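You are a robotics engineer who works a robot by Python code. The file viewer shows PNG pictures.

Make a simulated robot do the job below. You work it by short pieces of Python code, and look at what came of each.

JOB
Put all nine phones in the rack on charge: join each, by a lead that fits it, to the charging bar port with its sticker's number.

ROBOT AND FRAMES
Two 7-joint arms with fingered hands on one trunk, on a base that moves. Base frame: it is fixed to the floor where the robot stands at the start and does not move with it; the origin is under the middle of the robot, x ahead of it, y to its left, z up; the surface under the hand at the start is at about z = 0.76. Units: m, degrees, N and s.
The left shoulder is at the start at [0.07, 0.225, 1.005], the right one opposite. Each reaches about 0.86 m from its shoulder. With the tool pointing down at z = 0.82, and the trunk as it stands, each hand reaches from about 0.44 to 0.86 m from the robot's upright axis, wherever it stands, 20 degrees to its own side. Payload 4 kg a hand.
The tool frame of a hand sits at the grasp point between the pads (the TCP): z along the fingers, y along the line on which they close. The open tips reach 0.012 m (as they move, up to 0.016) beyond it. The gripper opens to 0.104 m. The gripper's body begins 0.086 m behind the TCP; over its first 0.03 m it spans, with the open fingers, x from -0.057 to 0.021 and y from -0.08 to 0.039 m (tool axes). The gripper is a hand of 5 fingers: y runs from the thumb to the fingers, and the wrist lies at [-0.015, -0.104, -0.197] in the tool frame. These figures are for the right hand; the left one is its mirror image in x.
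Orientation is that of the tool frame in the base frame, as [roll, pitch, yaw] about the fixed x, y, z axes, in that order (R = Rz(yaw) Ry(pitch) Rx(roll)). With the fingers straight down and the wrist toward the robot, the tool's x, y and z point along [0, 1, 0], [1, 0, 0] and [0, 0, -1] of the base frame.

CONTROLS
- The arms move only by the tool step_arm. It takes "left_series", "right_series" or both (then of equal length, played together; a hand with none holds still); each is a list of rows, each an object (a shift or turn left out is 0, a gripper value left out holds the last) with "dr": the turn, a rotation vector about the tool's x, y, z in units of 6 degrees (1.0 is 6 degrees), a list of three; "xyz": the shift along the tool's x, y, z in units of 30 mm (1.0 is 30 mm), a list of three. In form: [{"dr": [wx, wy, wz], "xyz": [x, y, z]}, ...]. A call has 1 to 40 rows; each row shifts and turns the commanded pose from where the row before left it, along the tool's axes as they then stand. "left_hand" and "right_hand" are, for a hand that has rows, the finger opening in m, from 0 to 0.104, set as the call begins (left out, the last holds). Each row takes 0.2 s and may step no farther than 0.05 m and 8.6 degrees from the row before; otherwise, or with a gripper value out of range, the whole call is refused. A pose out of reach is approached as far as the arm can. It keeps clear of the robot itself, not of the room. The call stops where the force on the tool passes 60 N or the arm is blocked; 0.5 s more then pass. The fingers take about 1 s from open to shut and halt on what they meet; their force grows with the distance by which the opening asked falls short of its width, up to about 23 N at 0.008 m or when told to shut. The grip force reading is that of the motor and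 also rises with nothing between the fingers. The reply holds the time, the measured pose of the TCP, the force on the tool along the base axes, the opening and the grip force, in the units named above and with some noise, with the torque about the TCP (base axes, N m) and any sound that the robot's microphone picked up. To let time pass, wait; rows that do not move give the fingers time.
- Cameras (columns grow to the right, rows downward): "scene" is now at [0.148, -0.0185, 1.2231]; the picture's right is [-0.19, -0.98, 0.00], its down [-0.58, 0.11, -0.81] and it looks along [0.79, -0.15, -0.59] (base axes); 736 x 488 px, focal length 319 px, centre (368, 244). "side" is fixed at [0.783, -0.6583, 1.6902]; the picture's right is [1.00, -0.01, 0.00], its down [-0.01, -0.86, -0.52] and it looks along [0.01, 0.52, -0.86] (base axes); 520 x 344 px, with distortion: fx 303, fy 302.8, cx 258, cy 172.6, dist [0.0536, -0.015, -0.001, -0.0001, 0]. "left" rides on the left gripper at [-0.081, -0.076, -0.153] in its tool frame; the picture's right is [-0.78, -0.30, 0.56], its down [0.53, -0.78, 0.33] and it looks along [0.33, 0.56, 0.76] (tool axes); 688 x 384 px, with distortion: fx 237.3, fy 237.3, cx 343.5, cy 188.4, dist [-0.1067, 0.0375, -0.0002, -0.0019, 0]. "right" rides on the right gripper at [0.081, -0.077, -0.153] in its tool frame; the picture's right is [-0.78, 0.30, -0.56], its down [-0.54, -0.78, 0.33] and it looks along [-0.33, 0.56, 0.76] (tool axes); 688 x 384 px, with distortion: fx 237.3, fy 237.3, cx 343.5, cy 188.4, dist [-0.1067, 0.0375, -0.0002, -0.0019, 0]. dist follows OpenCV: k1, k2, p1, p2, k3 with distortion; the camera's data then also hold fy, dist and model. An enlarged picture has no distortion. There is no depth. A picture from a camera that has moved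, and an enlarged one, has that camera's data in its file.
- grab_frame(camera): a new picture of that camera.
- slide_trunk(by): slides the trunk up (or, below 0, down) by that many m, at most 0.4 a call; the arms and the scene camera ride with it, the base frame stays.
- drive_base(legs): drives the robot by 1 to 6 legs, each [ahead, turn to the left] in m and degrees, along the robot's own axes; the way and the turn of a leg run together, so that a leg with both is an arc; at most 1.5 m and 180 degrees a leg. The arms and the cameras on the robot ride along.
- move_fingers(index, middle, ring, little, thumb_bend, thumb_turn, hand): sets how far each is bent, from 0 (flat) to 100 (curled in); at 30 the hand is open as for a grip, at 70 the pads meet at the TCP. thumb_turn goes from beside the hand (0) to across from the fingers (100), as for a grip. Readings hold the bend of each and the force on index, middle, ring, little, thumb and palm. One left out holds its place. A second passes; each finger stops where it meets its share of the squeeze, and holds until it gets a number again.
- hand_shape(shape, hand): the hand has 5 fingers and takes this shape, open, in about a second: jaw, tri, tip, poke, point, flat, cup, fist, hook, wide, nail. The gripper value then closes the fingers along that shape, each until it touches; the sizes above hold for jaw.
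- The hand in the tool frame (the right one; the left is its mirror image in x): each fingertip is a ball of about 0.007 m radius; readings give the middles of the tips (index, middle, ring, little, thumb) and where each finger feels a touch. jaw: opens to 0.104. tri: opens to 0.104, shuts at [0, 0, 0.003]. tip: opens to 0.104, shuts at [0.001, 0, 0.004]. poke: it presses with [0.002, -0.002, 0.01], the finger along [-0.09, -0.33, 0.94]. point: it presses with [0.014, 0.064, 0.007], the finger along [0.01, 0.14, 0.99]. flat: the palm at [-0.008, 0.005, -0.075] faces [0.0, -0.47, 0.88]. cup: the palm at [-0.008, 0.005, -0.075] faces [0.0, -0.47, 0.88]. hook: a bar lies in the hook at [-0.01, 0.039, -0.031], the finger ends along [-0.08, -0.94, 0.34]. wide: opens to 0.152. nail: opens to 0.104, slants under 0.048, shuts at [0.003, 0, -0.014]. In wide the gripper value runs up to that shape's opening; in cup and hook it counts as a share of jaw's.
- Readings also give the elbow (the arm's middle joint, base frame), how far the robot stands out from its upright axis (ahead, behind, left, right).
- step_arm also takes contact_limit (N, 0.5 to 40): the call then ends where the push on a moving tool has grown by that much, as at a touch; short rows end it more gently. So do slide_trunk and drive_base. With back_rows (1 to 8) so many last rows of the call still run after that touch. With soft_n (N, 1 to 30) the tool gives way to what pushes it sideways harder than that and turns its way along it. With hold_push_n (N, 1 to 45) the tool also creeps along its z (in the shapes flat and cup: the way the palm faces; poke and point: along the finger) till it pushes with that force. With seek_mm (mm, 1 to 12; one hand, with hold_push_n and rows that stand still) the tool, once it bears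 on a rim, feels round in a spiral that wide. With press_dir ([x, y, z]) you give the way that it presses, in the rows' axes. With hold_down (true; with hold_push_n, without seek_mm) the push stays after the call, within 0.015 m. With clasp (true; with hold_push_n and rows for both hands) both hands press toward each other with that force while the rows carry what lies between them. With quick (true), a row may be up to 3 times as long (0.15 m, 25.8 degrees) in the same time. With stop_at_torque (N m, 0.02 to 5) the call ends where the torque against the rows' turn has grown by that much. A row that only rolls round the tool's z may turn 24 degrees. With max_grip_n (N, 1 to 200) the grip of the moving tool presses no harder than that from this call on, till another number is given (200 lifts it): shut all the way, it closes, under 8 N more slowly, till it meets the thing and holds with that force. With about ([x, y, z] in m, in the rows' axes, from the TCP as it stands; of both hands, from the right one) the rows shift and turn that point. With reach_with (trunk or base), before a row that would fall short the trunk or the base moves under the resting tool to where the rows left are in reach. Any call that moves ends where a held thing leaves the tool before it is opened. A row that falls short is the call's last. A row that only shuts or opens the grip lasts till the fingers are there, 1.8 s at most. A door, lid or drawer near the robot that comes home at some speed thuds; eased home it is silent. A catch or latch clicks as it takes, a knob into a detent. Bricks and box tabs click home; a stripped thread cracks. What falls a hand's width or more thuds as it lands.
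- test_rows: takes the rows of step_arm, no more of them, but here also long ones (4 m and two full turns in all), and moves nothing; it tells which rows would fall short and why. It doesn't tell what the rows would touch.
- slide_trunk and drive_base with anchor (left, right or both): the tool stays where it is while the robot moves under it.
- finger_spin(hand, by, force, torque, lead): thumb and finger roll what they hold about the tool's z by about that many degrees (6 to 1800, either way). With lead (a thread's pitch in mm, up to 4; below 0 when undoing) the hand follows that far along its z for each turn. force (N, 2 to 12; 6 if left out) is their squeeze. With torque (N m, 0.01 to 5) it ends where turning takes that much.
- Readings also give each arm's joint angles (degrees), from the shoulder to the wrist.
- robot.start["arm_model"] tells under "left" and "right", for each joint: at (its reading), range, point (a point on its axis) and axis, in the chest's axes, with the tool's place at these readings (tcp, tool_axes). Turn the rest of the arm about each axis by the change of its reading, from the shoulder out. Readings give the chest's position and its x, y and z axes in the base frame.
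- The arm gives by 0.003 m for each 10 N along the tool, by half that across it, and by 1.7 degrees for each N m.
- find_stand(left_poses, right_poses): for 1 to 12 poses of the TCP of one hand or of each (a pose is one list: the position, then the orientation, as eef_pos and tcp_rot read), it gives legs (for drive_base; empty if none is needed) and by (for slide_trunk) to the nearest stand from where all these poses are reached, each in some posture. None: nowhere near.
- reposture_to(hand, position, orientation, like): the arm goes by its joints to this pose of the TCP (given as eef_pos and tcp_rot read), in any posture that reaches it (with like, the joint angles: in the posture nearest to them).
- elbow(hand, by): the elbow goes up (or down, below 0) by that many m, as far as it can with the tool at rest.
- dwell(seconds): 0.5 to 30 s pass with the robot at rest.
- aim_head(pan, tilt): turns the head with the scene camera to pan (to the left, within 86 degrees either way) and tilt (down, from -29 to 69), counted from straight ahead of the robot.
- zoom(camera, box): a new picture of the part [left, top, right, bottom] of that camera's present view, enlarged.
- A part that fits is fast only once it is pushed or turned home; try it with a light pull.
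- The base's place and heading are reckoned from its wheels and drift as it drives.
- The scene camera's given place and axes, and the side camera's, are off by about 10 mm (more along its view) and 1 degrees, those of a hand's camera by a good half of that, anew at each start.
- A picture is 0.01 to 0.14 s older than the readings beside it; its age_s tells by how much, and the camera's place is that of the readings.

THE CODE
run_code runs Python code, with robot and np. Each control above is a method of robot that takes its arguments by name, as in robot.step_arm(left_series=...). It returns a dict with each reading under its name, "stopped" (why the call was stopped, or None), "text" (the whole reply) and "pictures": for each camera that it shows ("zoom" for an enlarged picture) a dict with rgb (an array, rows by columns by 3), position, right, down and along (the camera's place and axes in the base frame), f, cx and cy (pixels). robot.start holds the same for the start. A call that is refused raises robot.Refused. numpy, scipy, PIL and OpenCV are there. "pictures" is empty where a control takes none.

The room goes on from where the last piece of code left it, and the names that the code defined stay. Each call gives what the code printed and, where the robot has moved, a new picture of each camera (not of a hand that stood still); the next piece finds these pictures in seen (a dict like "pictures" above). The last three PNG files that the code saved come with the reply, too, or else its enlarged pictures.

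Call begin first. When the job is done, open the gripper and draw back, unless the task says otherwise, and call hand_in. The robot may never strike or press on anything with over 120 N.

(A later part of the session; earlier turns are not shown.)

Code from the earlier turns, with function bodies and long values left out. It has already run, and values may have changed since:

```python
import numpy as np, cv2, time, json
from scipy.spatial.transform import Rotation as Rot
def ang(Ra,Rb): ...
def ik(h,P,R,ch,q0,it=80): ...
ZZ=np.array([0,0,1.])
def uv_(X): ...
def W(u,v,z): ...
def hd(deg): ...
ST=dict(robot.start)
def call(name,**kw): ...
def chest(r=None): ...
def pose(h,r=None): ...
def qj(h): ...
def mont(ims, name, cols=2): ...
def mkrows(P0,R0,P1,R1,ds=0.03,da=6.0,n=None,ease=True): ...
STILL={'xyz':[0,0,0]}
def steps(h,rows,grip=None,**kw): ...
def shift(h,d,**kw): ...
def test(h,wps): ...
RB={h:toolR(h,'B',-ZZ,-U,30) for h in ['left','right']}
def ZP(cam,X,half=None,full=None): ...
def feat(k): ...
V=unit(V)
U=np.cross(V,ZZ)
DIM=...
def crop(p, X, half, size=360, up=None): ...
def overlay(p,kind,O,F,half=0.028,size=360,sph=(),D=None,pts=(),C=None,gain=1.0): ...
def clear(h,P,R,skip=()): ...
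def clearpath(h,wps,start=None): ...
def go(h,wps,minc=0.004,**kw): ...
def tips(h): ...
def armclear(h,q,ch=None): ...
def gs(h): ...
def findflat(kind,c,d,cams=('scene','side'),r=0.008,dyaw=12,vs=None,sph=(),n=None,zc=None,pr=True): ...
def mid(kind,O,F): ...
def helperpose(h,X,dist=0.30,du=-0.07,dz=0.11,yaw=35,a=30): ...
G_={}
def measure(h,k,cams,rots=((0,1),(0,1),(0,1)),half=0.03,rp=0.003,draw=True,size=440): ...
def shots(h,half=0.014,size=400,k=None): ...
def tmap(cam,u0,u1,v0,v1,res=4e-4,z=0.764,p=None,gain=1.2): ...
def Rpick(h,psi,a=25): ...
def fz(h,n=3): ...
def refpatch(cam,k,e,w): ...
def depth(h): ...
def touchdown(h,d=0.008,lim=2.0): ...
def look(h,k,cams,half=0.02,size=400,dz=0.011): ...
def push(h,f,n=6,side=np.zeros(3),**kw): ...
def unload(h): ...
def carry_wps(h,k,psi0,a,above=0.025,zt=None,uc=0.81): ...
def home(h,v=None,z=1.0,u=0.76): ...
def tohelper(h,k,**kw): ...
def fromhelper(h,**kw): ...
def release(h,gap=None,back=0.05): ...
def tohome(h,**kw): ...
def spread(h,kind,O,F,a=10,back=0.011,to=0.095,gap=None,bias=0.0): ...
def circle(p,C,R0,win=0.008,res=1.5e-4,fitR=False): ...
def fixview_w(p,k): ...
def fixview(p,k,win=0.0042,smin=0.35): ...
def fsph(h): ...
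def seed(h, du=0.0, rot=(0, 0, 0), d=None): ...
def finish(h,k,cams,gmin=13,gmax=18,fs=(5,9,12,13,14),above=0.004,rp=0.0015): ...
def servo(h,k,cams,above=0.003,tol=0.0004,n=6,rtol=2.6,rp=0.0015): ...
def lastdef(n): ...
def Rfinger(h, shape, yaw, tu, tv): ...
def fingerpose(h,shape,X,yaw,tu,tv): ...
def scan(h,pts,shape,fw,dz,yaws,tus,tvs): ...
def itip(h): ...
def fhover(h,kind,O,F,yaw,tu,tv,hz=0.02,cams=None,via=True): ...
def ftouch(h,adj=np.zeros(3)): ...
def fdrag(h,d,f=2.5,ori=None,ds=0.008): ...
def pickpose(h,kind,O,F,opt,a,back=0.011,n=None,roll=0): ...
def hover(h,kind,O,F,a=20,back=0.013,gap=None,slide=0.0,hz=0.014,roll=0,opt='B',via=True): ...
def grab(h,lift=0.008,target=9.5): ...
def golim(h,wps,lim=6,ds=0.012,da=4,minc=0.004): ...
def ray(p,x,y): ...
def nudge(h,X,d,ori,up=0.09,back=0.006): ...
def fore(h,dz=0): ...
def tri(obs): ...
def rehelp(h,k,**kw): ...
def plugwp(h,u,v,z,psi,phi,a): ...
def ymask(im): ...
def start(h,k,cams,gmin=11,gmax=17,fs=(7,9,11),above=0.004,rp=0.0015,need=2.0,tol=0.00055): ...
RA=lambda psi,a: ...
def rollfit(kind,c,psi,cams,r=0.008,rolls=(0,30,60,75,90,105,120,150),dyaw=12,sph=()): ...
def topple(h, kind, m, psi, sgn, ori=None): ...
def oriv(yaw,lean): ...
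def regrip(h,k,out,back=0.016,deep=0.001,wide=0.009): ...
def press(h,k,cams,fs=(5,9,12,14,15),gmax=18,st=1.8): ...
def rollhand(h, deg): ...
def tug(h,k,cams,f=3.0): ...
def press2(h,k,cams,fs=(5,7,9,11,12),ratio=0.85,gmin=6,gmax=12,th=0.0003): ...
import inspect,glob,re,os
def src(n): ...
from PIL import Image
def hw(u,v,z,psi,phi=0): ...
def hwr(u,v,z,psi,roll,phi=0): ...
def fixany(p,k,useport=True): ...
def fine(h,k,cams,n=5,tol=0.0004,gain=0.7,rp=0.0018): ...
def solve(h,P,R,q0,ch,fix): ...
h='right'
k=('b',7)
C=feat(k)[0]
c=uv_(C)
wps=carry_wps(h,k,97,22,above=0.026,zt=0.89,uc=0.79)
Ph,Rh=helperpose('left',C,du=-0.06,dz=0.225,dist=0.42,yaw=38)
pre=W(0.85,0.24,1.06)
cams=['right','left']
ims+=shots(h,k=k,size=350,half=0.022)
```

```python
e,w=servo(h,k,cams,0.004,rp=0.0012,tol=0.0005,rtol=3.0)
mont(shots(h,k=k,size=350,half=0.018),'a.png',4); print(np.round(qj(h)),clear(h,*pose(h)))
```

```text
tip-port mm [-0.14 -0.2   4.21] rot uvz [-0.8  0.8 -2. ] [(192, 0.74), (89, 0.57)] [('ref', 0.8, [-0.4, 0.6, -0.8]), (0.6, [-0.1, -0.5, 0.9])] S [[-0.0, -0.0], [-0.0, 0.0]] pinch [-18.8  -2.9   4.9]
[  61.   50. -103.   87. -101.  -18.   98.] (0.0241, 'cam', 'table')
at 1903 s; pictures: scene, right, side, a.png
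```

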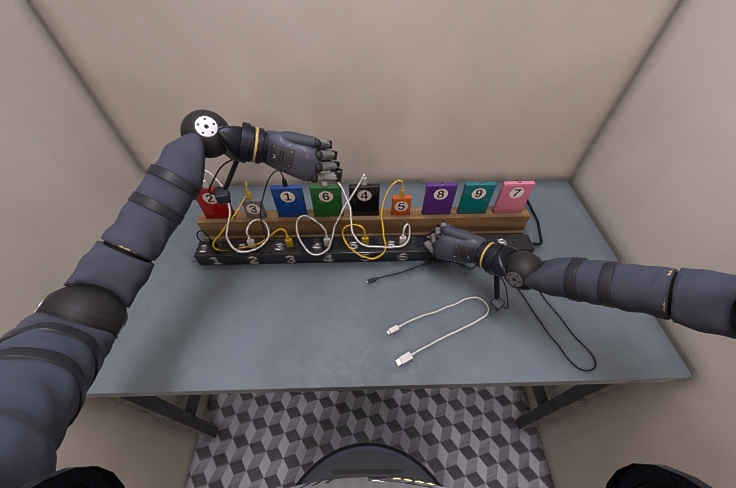

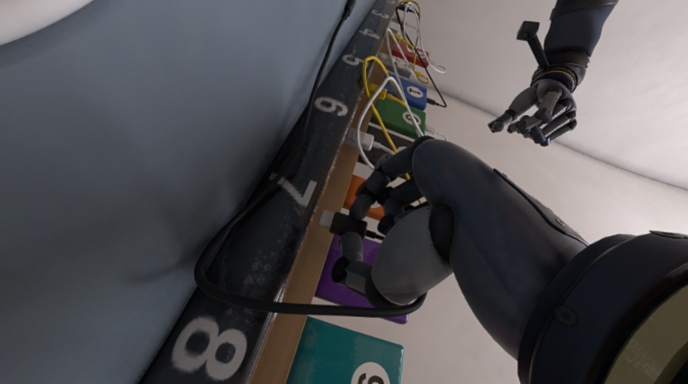

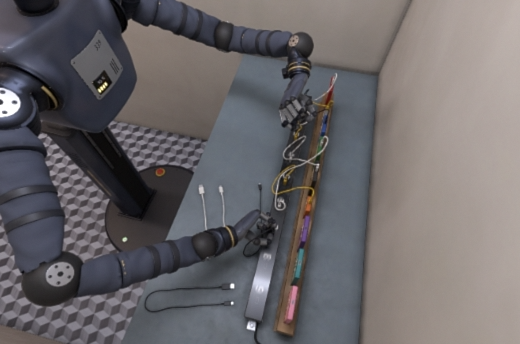

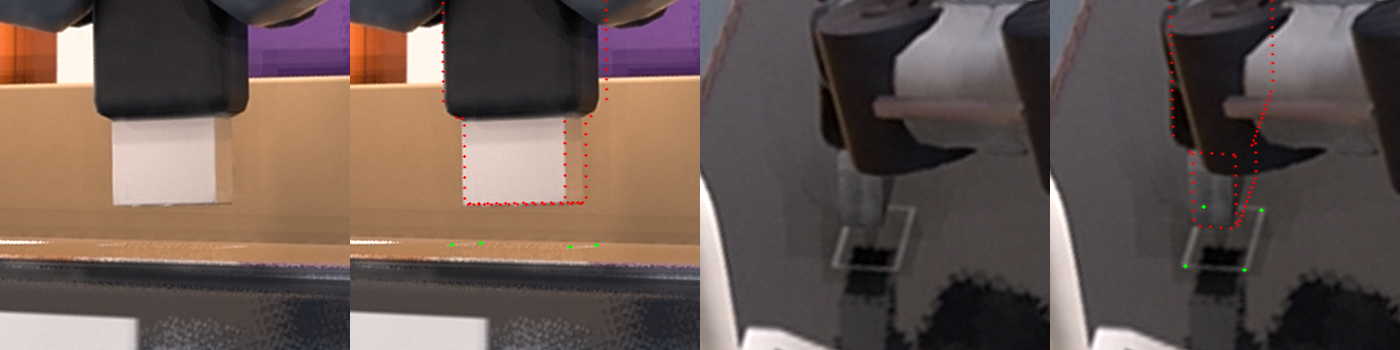

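```python
g=G_[h]; g['snap']=False; g['gmin']=13
touchdown(h,0.009,2.5); push(h,4,n=7,grip=0.0,max_grip_n=16.0); ims=look(h,k,cams,size=300)
if depth(h)>2.0: ims+=press(h,k,cams,fs=(7,9),gmax=18)
gs(h); print(clear(h,*pose(h))); ims+=look(h,k,['left'],size=300)
mont(ims,'a.png',3)
```

```text
touchdown True hand depth 2.7 heard None
push 4 hand depth 5.0 F [-0.4  0.6  2.9] gap 0.0084 grip 16.0 heard None
push 7 hand depth 6.1 F [-0.8  0.4  5.2] gap 0.0075 grip 12.7 heard None
push 9 hand depth 7.4 F [0.1 1.  8.1] gap 0.0081 grip 16.7 heard None
gap 0.0081 motor 16.7 ff [17.3, 0.0, 0.0, 0.0, 16.8] tips [0.004, 0.012, -0.012] [0.0013, -0.0141, -0.0151] touch ([0.0018, 0.0071, -0.0078], [0.0004, -0.0084, -0.0097]) F [-0.6, 1.4, 8.6] z 0.8164
(0.012, 'cam', 'table')
at 1912 s; pictures: scene, right, side, a.png
```

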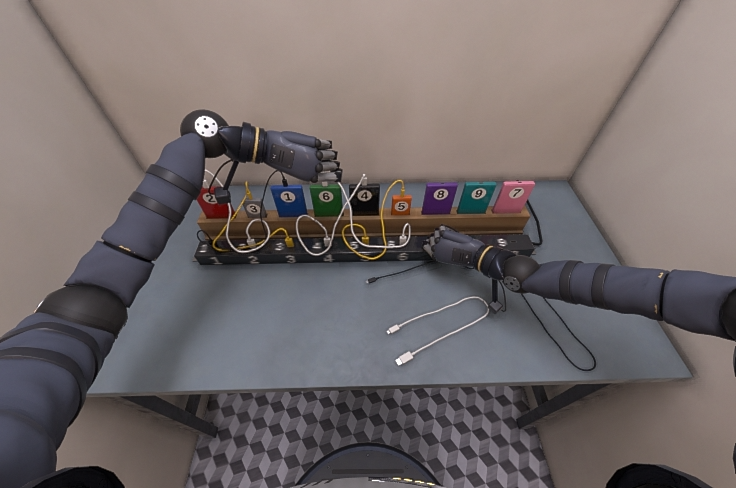

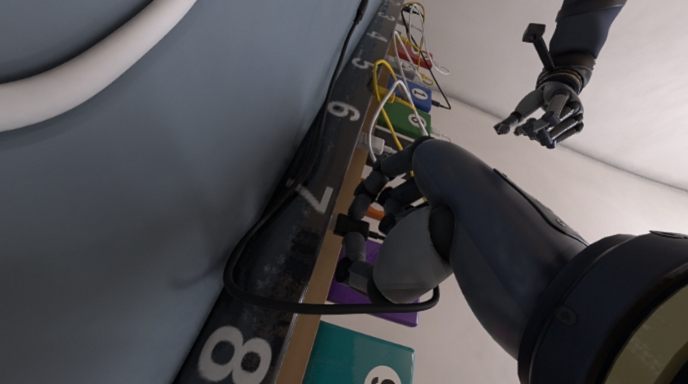

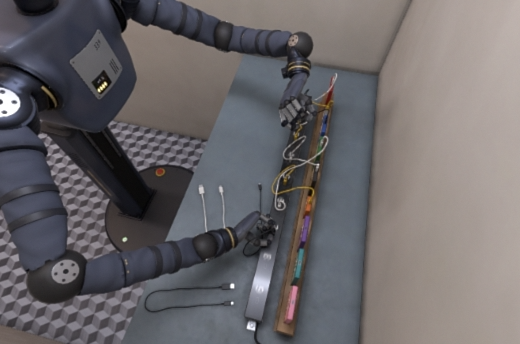

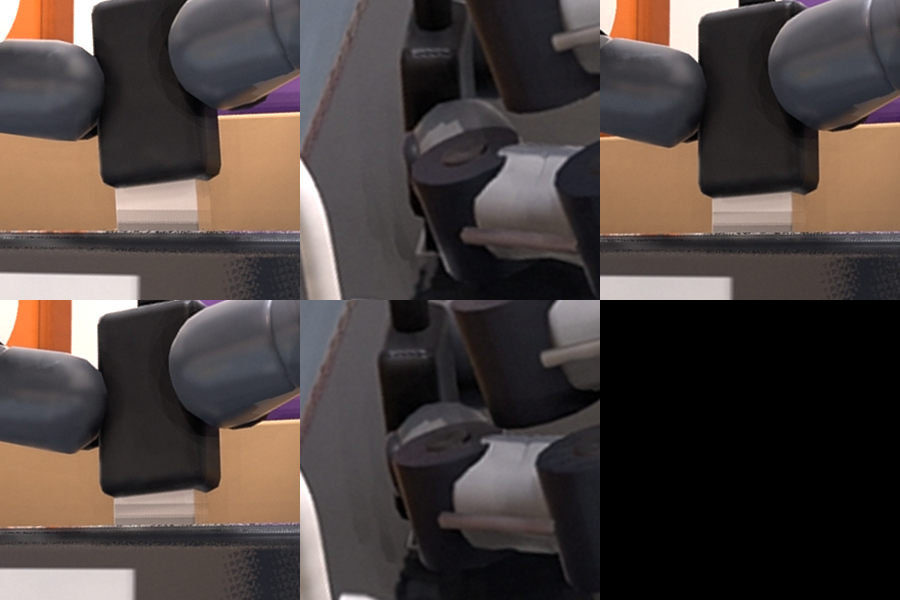

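```python
ims=regrip(h,k,0.0043,back=0.019,deep=0.0005,wide=0.008)[1:]
print(clear(h,*pose(h)))
ims+=press(h,k,cams,fs=(6,10,12,13,14),gmax=19); gs(h); print(g['snap'],clear(h,*pose(h)))
mont(ims,'a.png',4)
```

```text
unloaded [-1.1 -1.   1.7]
regrip ('ref', 0.81, [-0.3, 0.6, -0.7]) [ 4.1 -1.   2.7]
regrip ('ref', 0.81, [-0.7, 1.2, -0.3]) [ 1.  -1.2  1.4]
gap 0.011 motor 6.0 ff [5.5, 0.1, 0.0, 0.0, 5.2] tips [0.0046, 0.0115, -0.0139] [0.0019, -0.0134, -0.0153] touch ([0.004, 0.0072, -0.0134], [0.0028, -0.0092, -0.0149]) F [-1.4, 0.6, 0.9] z 0.819
(0.0152, 'cam', 'table')
push 6 hand depth 6.5 F [-0.5  0.3  4. ] gap 0.0098 grip 12.8 heard None
push 10 hand depth 5.8 F [0.1 0.2 9.5] gap 0.0097 grip 19.4 heard None
push 12 hand depth 6.2 F [-0.4  1.  11.8] gap 0.0096 grip 19.2 heard None
push 13 hand depth 5.9 F [-0.2  0.7 12.7] gap 0.0103 grip 19.5 heard None
push 14 hand depth 10.5 F [ 0.2  1.  12. ] gap 0.0106 grip 18.9 heard snap
gap 0.0106 motor 18.9 ff [21.8, 0.0, 0.1, 0.0, 17.5] tips [0.0031, 0.0112, -0.0141] [0.0033, -0.014, -0.0158] touch ([0.004, 0.0063, -0.0138], [0.0039, -0.0092, -0.0146]) F [0.2, 1.3, 13.9] z 0.8132
True (0.0077, 'cam', 'table')
at 1930 s; pictures: scene, right, side, a.png
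```

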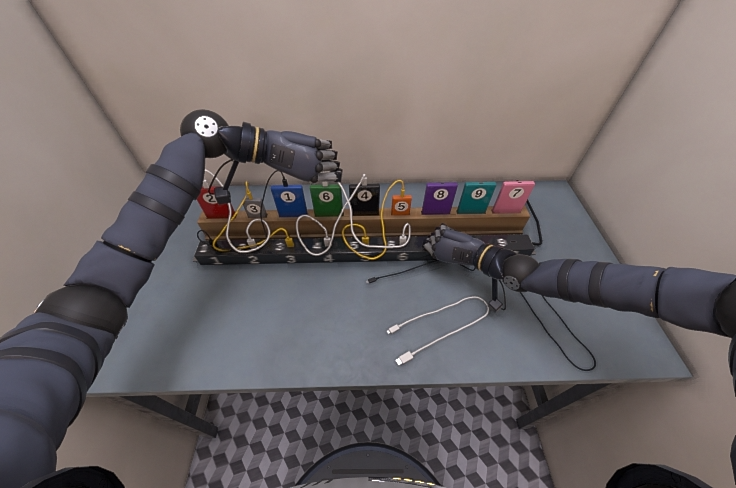

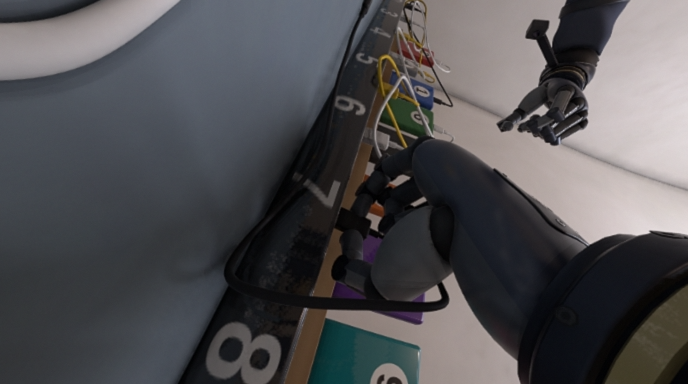

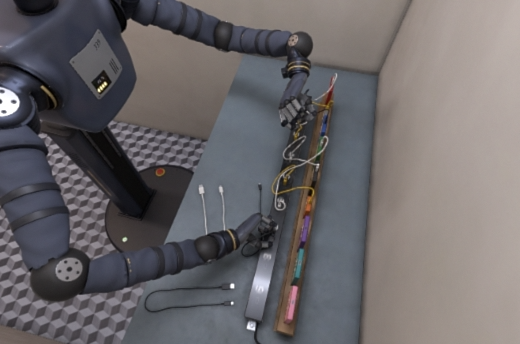

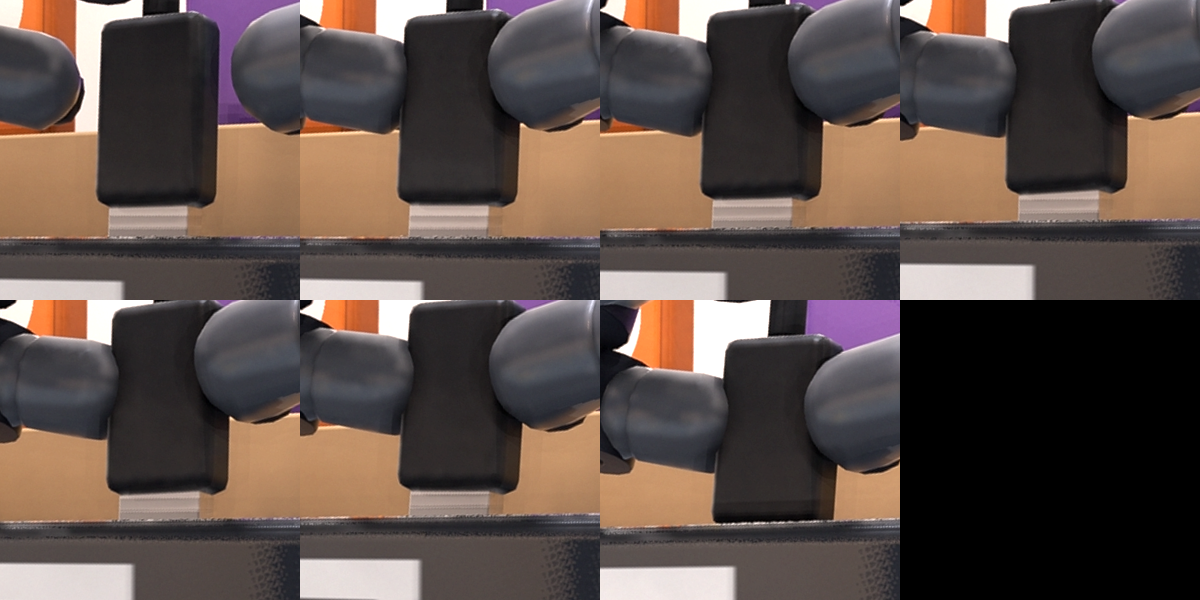

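```python
unload(h); steps(h,[STILL]*4,grip=DIM['A']['W']+0.010); shift(h,ZZ*0.005)
shift(h,-U*0.03+ZZ*0.006,ds=0.008); shift(h,-U*0.05+V*0.01+ZZ*0.01,ds=0.008); print(fz(h,2))
ims=look(h,k,cams,size=350,half=0.06)
shift(h,-U*0.02+ZZ*0.04,ds=0.012); print(fz(h,2))
ims+=look(h,k,cams,size=350,half=0.06)
mont(ims,'a.png',4)
```

```text
unloaded [0.6 2.4 3.2]
[-0.0703 -0.0486  0.18  ]
[ 0.1123 -0.4873 -0.28  ]
at 1943 s; pictures: scene, right, side, a.png
```

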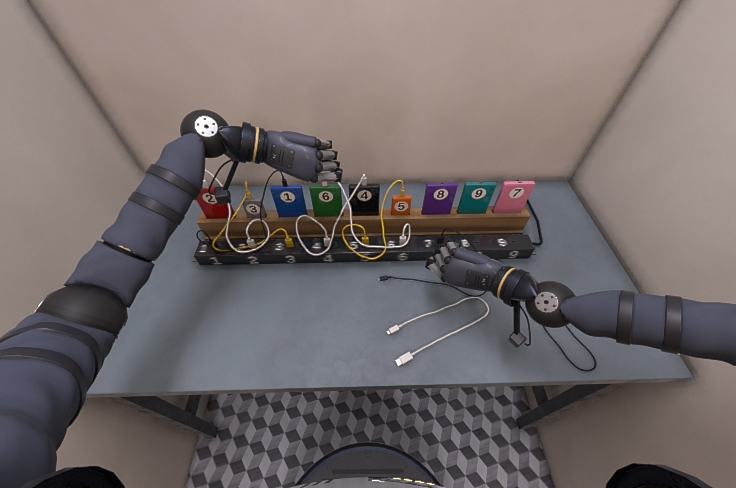

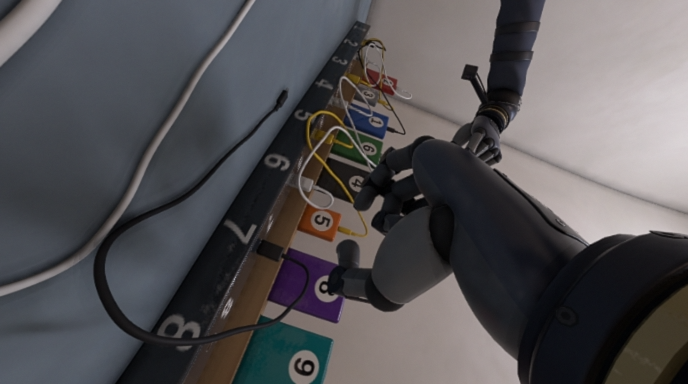

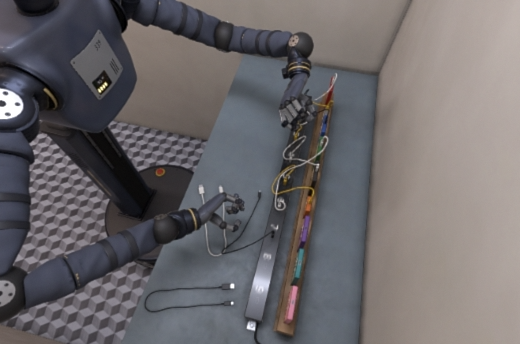

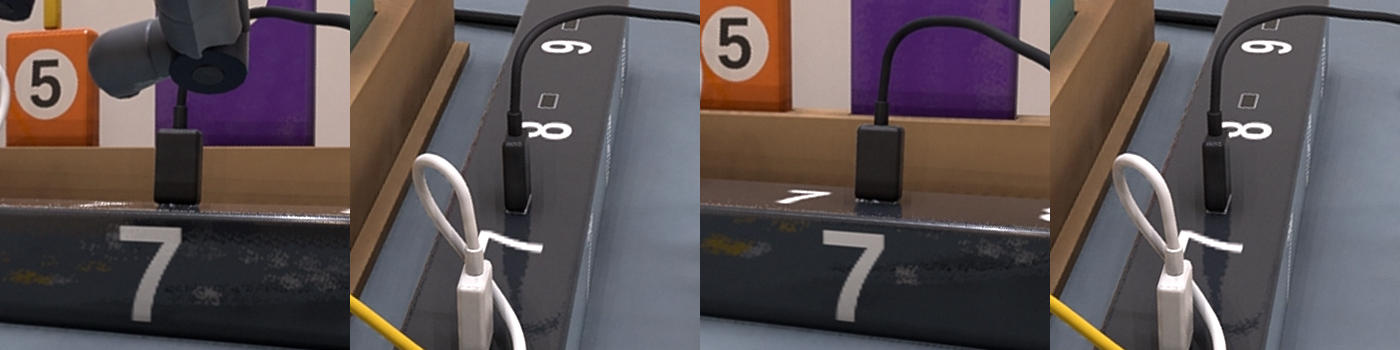

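```python
shift(h,ZZ*0.05,ds=0.02); tohome('right',v=-0.30,z=1.02,u=0.76); print(uv_(ST['right_elbow']),np.round(qj(h)),armclear(h,qj(h)))
mont([tmap('scene',0.56,1.0,-0.48,0.2,res=0.0007)],'a.png',1)
Image.fromarray(ZP('side',W(0.78,-0.17,0.78),0.2)['rgb']).save('b.png')
```

```text
[ 0.3815 -0.4995  1.2228] [ 119.   85. -120.  120.   76.  -52.   42.] ((0.0162, 'forearm0.0', 'wallR'), array([ 0.7582, -0.2993,  1.0201]))
at 1949 s; pictures: scene, right, side, a.png, b.png
```

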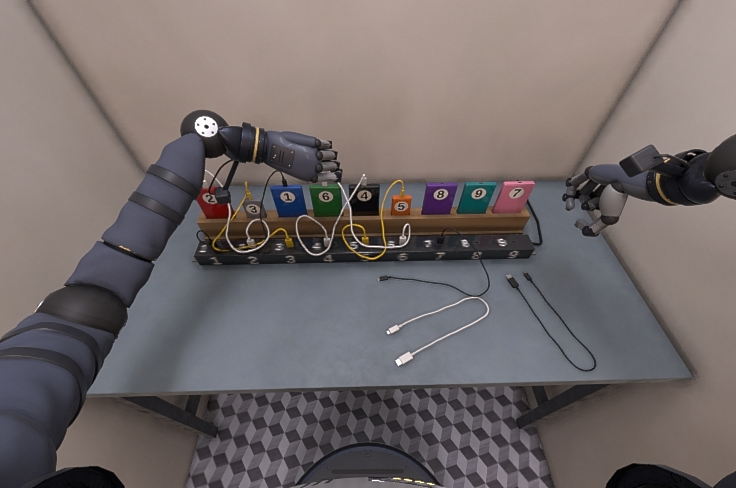

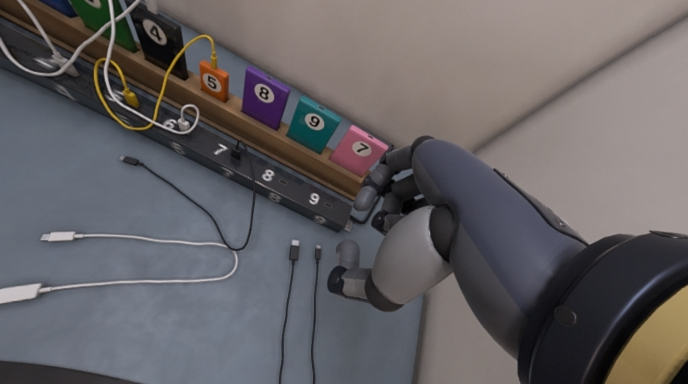

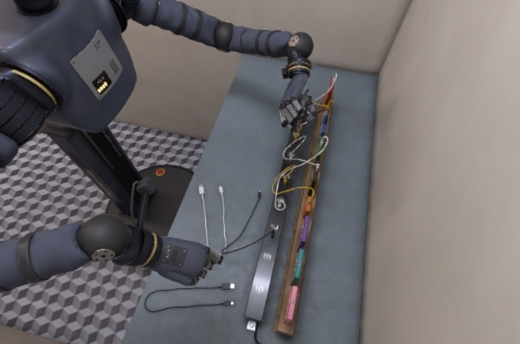

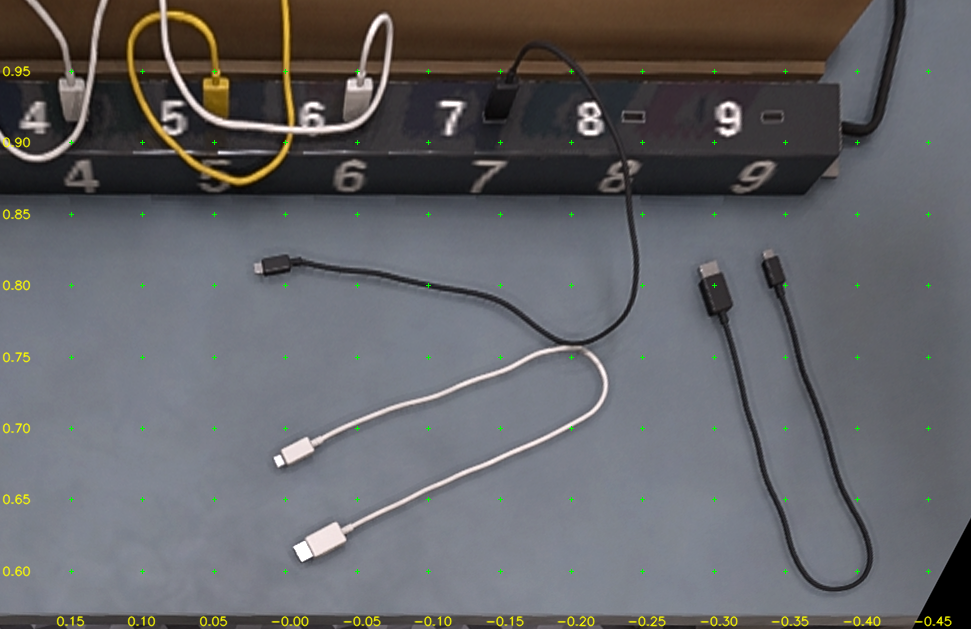

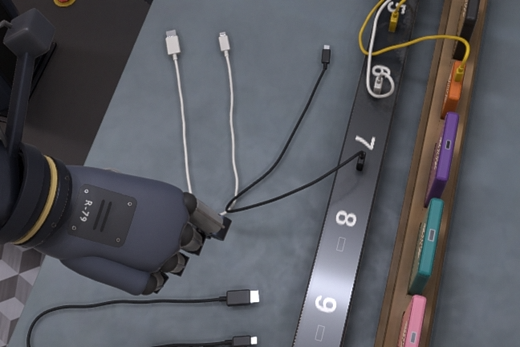

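```python
k=('b',8)
O,F,vs=findflat('A',W(0.795,-0.303,0),hd(18),cams=('scene','right'),r=0.006,dyaw=8,sph=fsph(h))
ims=[overlay(p,'A',O,F,0.045,400) for p in vs]
P,R=pickpose(h,'A',O,F,'B',10,0.011)
wps=[(W(0.77,-0.29,0.98),Rpick(h,55,10)),(P+ZZ*0.12,R)]
print(test(h,wps+[(P,R)]),clearpath(h,wps+[(P+ZZ*0.005,R)]))
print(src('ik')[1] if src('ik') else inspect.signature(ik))
mont(ims,'a.png',3)
```

```text
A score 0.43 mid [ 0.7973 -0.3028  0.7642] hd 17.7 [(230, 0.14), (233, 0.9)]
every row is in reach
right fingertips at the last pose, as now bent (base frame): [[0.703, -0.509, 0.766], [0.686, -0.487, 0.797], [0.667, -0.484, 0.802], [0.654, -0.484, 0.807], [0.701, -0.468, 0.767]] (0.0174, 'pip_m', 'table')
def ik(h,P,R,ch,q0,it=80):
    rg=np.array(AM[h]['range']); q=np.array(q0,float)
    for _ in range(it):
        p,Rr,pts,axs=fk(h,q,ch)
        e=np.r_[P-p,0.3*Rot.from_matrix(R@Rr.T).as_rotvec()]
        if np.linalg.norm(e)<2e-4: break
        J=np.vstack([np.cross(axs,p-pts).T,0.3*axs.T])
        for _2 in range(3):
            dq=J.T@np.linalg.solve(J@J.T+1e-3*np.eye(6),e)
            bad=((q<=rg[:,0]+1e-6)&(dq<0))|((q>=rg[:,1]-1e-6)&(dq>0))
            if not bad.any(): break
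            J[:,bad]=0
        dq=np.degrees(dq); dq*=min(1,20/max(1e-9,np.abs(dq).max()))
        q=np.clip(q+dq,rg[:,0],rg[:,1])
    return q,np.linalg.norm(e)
at 1949 s; pictures: scene, side, a.png
```

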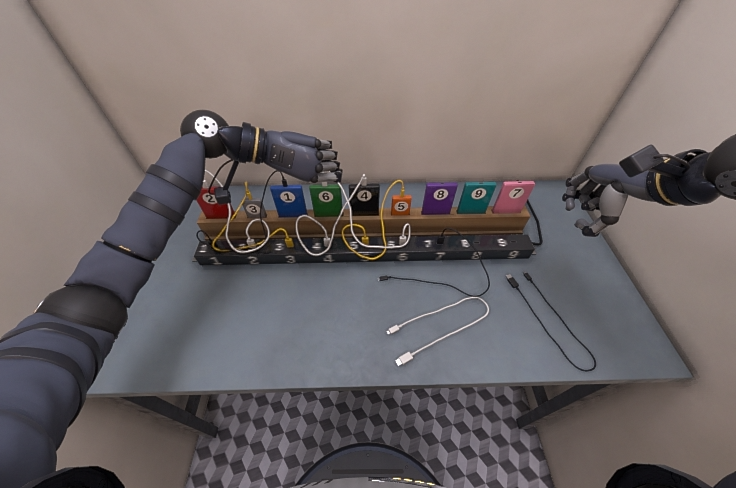

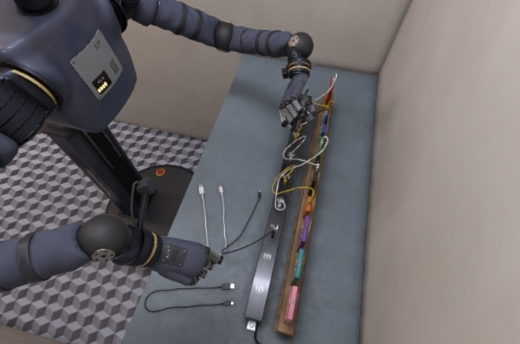

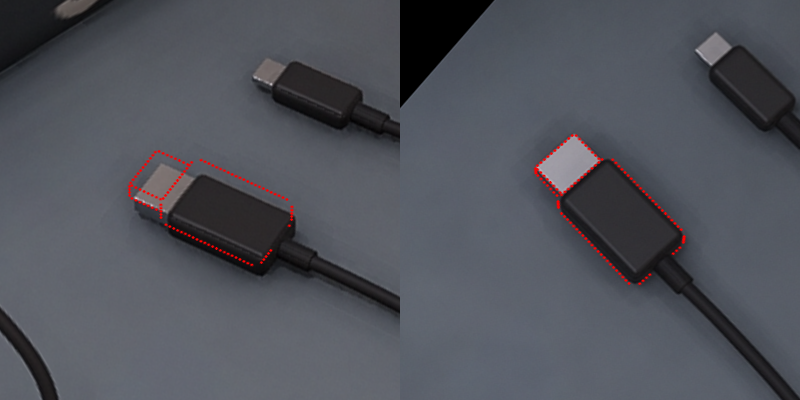

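```python
go(h,wps[:1],ds=0.02); print(uv_(ST['right_elbow']),np.round(qj(h)),armclear(h,qj(h)))
go(h,wps[1:],ds=0.02); print(uv_(ST['right_elbow']),np.round(qj(h)),armclear(h,qj(h)))
O,F=spread(h,'A',O,F,to=0.10); print(uv_(ST['right_elbow']),np.round(qj(h)),armclear(h,qj(h)))
X=mid('A',O,F); mont([crop(ZP(h,X,0.08),X,0.08,600)['rgb']],'a.png',1)
```

```text
[ 0.4393 -0.4885  1.2397] [ 112.   74. -123.  126.   49.  -68.  100.] ((0.0297, 'forearm0.0', 'wallR'), array([ 0.7702, -0.2906,  0.9791]))
[ 0.5493 -0.4299  1.2088] [  94.   54. -122.  109.   48.  -82.  143.] ((0.0857, 'forearm0.0', 'wallR'), array([ 0.799 , -0.3023,  0.8711]))
spread tip z [0.7675 0.7692] [0.0, 0.0, 0.0, 0.0, 0.5, 0.1]
[ 0.5564 -0.4222  1.1701] [  82.   51. -118.  103.   42.  -80.  146.] ((0.0671, 'pip_i', 'bar'), array([ 0.7967, -0.3015,  0.8144]))
at 1967 s; pictures: scene, right, side, a.png
```

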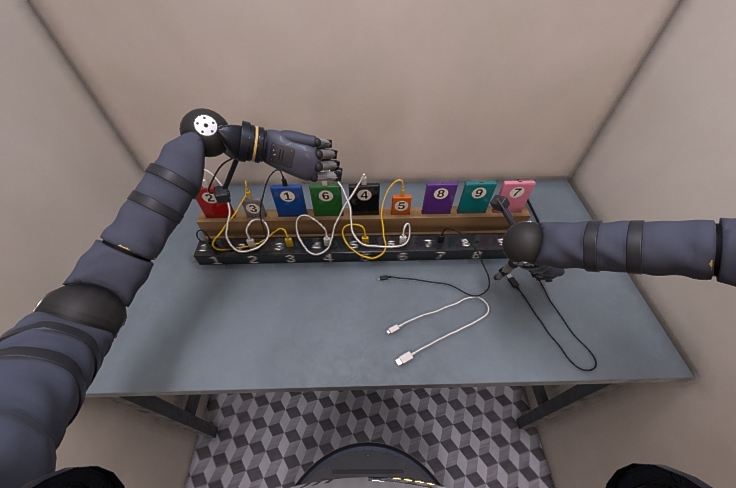

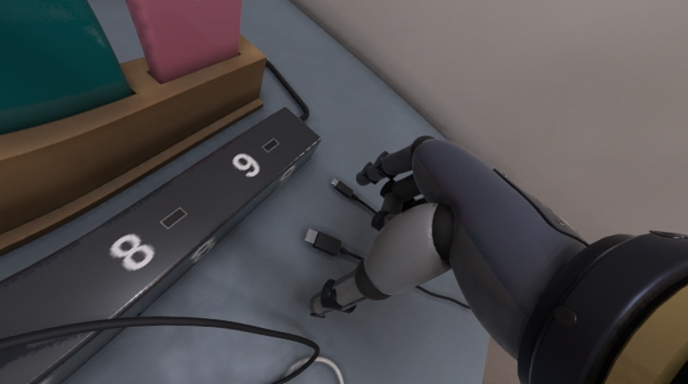

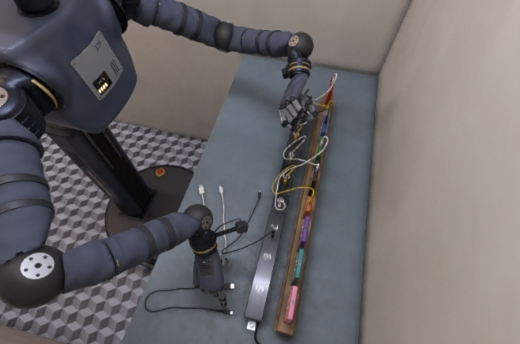

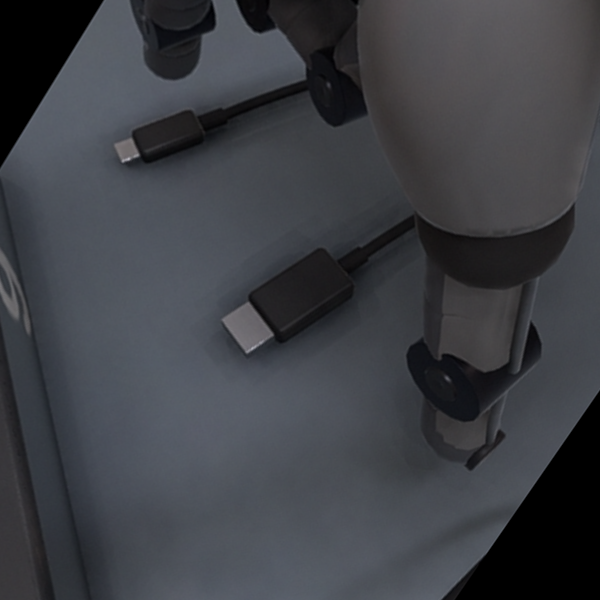

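```python
O,F,vs=findflat('A',mid('A',O,F),F[:,0],cams=[h],r=0.004,dyaw=8,sph=fsph(h))
Om,Fm,_=findflat('M',W(0.815,-0.358,0),hd(12),cams=[h],r=0.012,dyaw=20,sph=fsph(h))
ims=hover(h,'A',O,F,a=22,back=0.016); print(np.round(qj(h)),uv_(ST['right_elbow']))
ims+=grab(h); g=G_[h]
mont(ims,'a.png',3)
```

```text
A score 0.53 mid [ 0.7963 -0.3012  0.7635] hd 16.7 [(238, 0.87)]
M score 0.57 mid [ 0.8172 -0.3629  0.7625] hd 6.6 [(146, 0.95)]
A score 0.57 mid [ 0.7972 -0.3012  0.7635] hd 16.8 [(168, 0.97)]
[  69.   54. -113.  102.   23.  -74.  158.] [ 0.5343 -0.4292  1.1233]
touch True tip z [0.7676 0.7685] [0.0, 0.1, 0.0, 0.0, 1.4, 0.0] F [0.2, -0.3, 1.8]
gap 0.0114 motor 5.3 ff [6.7, 0.1, 0.1, 0.0, 6.5] tips [0.0037, 0.0115, -0.0132] [0.0032, -0.0144, -0.0155] touch ([0.001, 0.0072, -0.009], [0.0024, -0.0087, -0.0131]) F [-1.0, -0.4, 2.6] z 0.7533
gap 0.0118 motor 3.0 ff [3.9, 0.0, 0.0, 0.0, 3.7] tips [0.0034, 0.0129, -0.0139] [0.0027, -0.0154, -0.0148] touch ([0.0023, 0.0082, -0.0124], [0.0023, -0.009, -0.0134]) F [0.0, 0.0, -0.3] z 0.7601
max_grip 19.9 gap 0.0101 motor 9.3 ff [8.5, 0.0, 0.0, 0.0, 8.5] tips [0.0039, 0.0121, -0.0128] [0.0029, -0.0153, -0.0148] touch ([0.0015, 0.0069, -0.0101], [0.0021, -0.0087, -0.0122]) F [0.6, -0.3, -0.5] z 0.7599
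own [(143, 0.95)] pinch [-18.8  -0.9   6.4] tilt a 22.8 skew -2.1 roll -0.0
at 1981 s; pictures: scene, right, side, a.png
```

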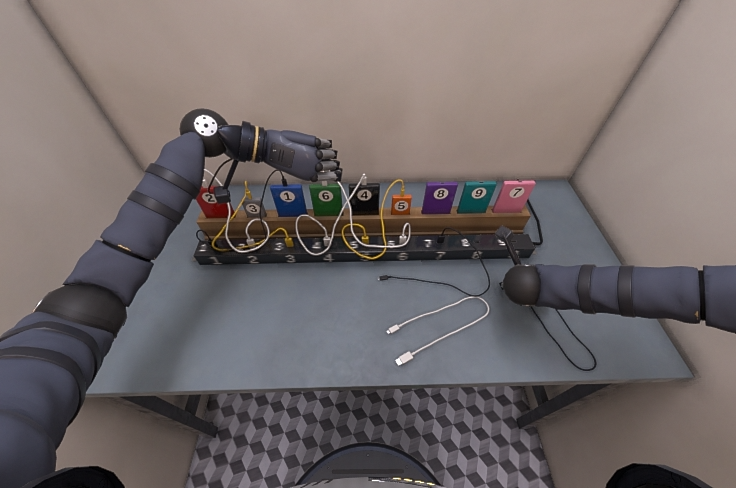

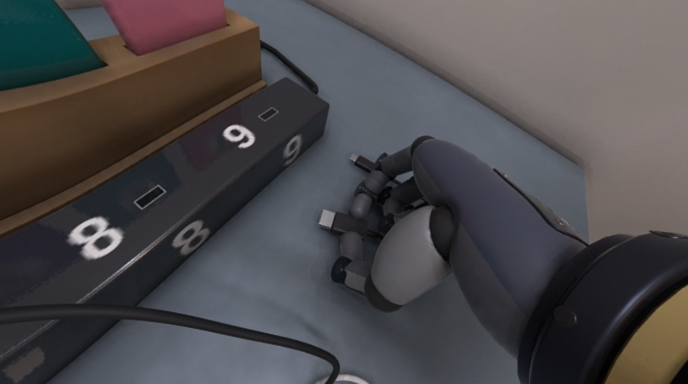

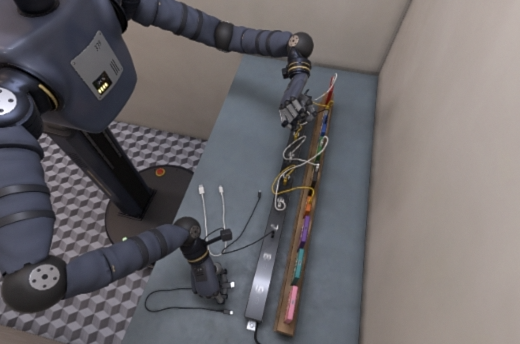

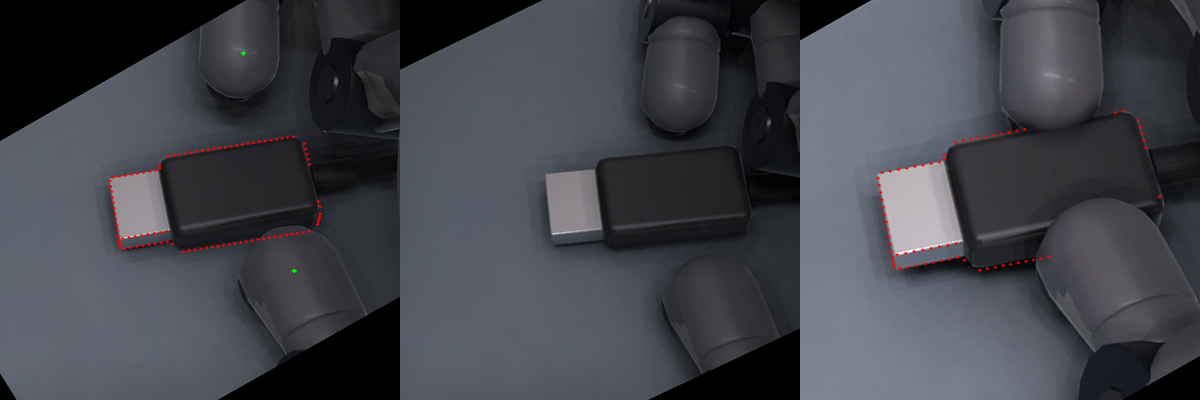

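```python
code='''
def gosafe(h,wps,lim=None,step=0.04,dang=18,**kw):
    lim=lim or (-0.495 if h=='right' else 0.59); s=-1 if h=='right' else 1
    c=clearpath(h,wps); t=test(h,wps)
    if c[0]<kw.get('minc',0.004) or not t.startswith('every row'): print('NOT MOVED',c,t[:600]); raise RuntimeError('path')
    P0,R0=pose(h)
    for P,R in wps:
        P=np.array(P); n=max(1,int(np.ceil(max(np.linalg.norm(P-P0)/step,ang(R0,R)/dang)))); w=Rot.from_matrix(R0.T@R).as_rotvec()
        for i in range(1,n+1):
            Pi,Ri=P0+(P-P0)*i/n,R0@Rot.from_rotvec(w*i/n).as_matrix(); Pc,Rc=pose(h)
            r=steps(h,mkrows(Pc,Rc,Pi,Ri,kw.get('ds',0.02),6))
            if r['stopped']: raise RuntimeError('stopped')
            e=uv_(ST[h+'_elbow'])
            if s*e[1]>s*lim:
                call('elbow',hand=h,by=(-0.05 if e[2]<chest()[0][2]+0.03 else 0.05)); e2=uv_(ST[h+'_elbow']); print('  elbow',e,'->',e2)
                if s*e2[1]>s*lim+0.02: raise RuntimeError('elbow near wall')
        P0,R0=P,R
        print('wp',uv_(pose(h)[0]),'elbow',uv_(ST[h+'_elbow']),np.round(qj(h)),armclear(h,qj(h))[0])
'''
open('lib45.py','w').write(code); exec(code,globals())
C=feat(k)[0]; c=uv_(C)
wps=[plugwp(h,0.80,-0.29,0.84,20,0,22),plugwp(h,0.78,-0.25,0.92,70,10,22),plugwp(h,0.78,-0.235,0.93,125,40,22),plugwp(h,0.82,-0.25,0.91,180,90,22)]
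gosafe(h,wps); gs(h)
mont([tmap('scene',0.56,1.0,-0.48,0.2,res=0.0008)],'a.png',1)
```

```text
wp [ 0.7853 -0.2989  0.8326] elbow [ 0.5067 -0.4543  1.1558] [  76.   61. -111.  114.   26.  -78.  151.] (0.0626, 'forearm0.0', 'wallR')
wp [ 0.7759 -0.2668  0.9168] elbow [ 0.4454 -0.4888  1.2033] [  91.   74. -111.  121.   41.  -53.   89.] (0.0299, 'forearm0.0', 'wallR')
wp [ 0.7907 -0.2482  0.9332] elbow [ 0.4704 -0.4766  1.2286] [ 103.   69. -122.  120.   50.  -42.   28.] (0.0408, 'forearm0.0', 'wallR')
wp [ 0.8275 -0.2486  0.9266] elbow [ 0.3733 -0.4768  1.0844] [  8.  69. -28. 109. -57.  13.  40.] (0.0395, 'forearm0.0', 'wallR')
gap 0.0099 motor 9.0 ff [8.0, 0.0, 0.0, 0.0, 8.1] tips [0.0049, 0.0112, -0.0131] [0.0035, -0.0141, -0.0145] touch ([0.0026, 0.0065, -0.0107], [0.0015, -0.0087, -0.0124]) F [0.3, -0.1, 0.4] z 0.9266
at 1998 s; pictures: scene, right, side, a.png
```

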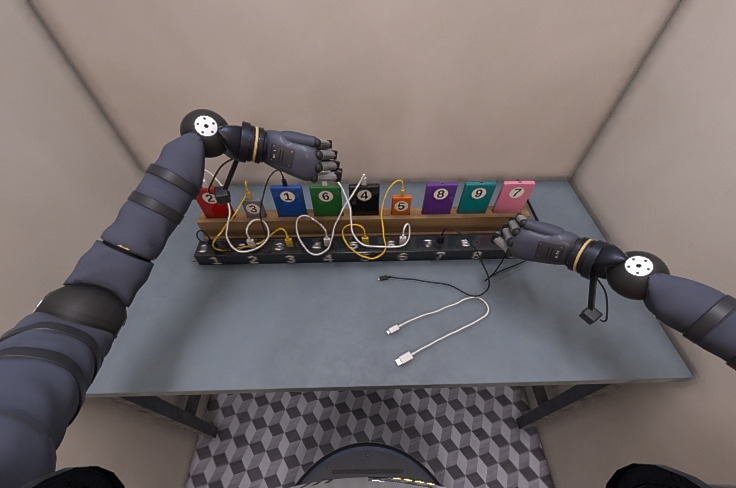

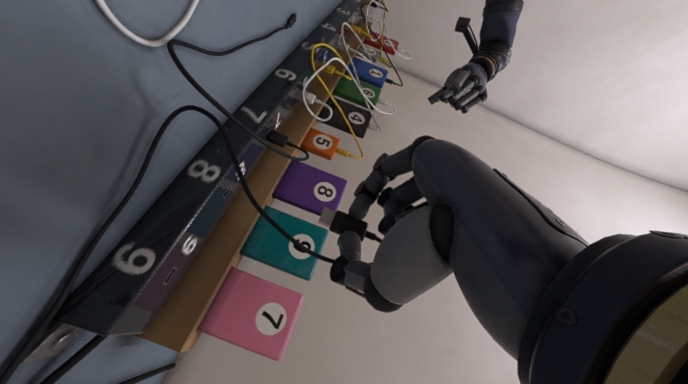

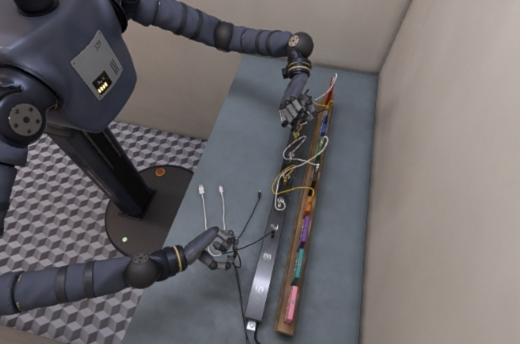

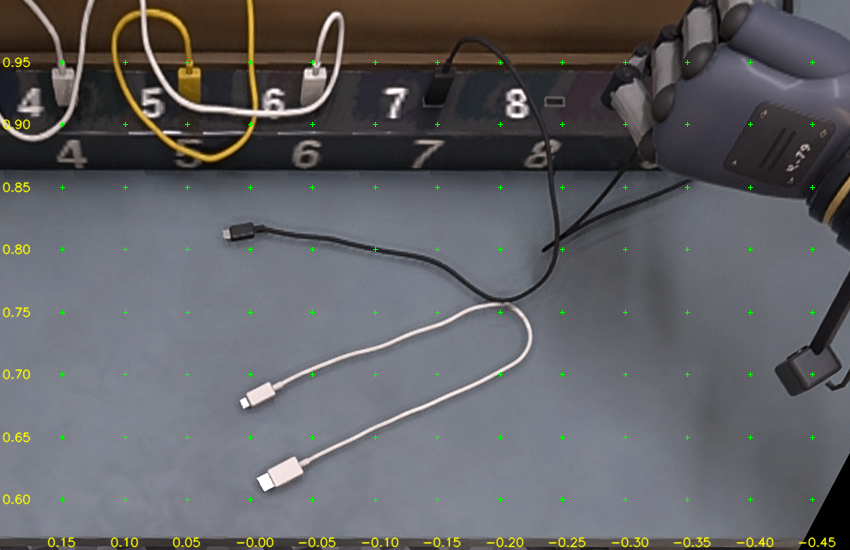

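```python
Image.fromarray(ZP('side',W(0.83,-0.36,0.77),0.14)['rgb']).save('b.png')
mont([tmap('side',0.70,0.96,-0.56,-0.2,res=0.0005)],'a.png',1)
```

```text
at 1998 s; pictures: b.png, a.png
```

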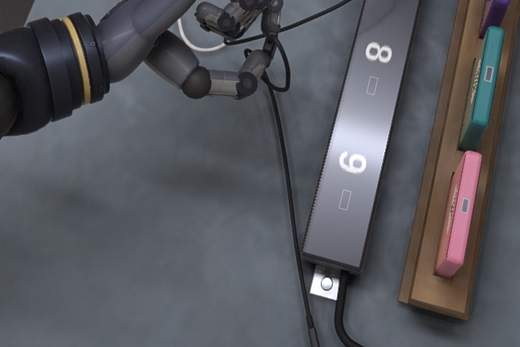

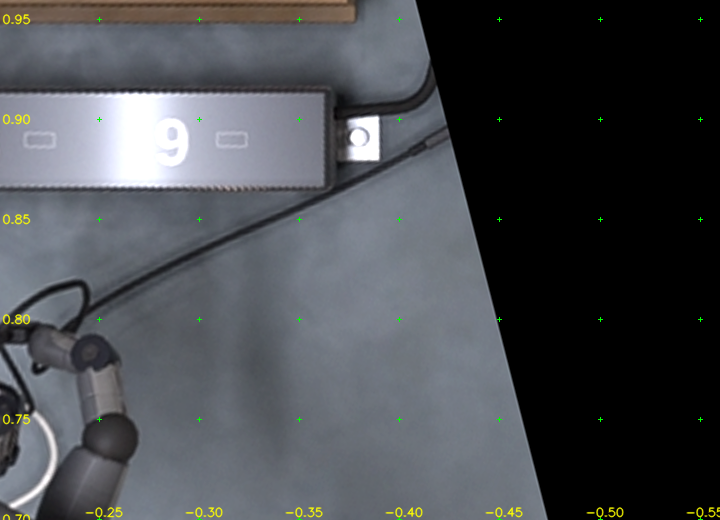

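```python
wps=[plugwp(h,0.77,-0.26,0.97,180,70,22),plugwp(h,0.72,-0.26,1.06,180,45,22),plugwp(h,0.68,-0.26,1.14,180,20,22)]
gosafe(h,wps,ds=0.012); gs(h)
Image.fromarray(ZP('side',W(0.76,-0.3,0.88),0.25)['rgb']).save('b.png')
Image.fromarray(ZP('left',W(0.74,-0.28,0.93),0.28)['rgb']).save('a.png')
```

```text
elbow [ 0.3804 -0.4977  1.1535] -> [ 0.3623 -0.489   1.1082]
  elbow [ 0.3646 -0.4984  1.1514] -> [ 0.3587 -0.4848  1.1038]
wp [ 0.7836 -0.258   0.9832] elbow [ 0.3587 -0.4848  1.1038] [  1.  72.  -5. 118. -83.  41.  90.] (0.0309, 'forearm0.0', 'wallR')
wp [ 0.7369 -0.2572  1.0655] elbow [ 0.4154 -0.4886  1.1323] [ 35.  72. -16. 114. -74.  77. 114.] (0.0314, 'forearm0.0', 'wallR')
wp [ 0.6955 -0.2577  1.1385] elbow [ 0.4896 -0.4638  1.1506] [ 63.  63. -30. 101. -62. 105. 135.] (0.0524, 'forearm0.0', 'wallR')
gap 0.0098 motor 9.2 ff [7.7, 0.0, 0.0, 0.0, 7.8] tips [0.0049, 0.0112, -0.0131] [0.0035, -0.0141, -0.0145] touch ([0.0018, 0.007, -0.0116], [0.0024, -0.0087, -0.0118]) F [0.7, -0.7, -0.7] z 1.1385
at 2010 s; pictures: scene, right, side, b.png, a.png
```

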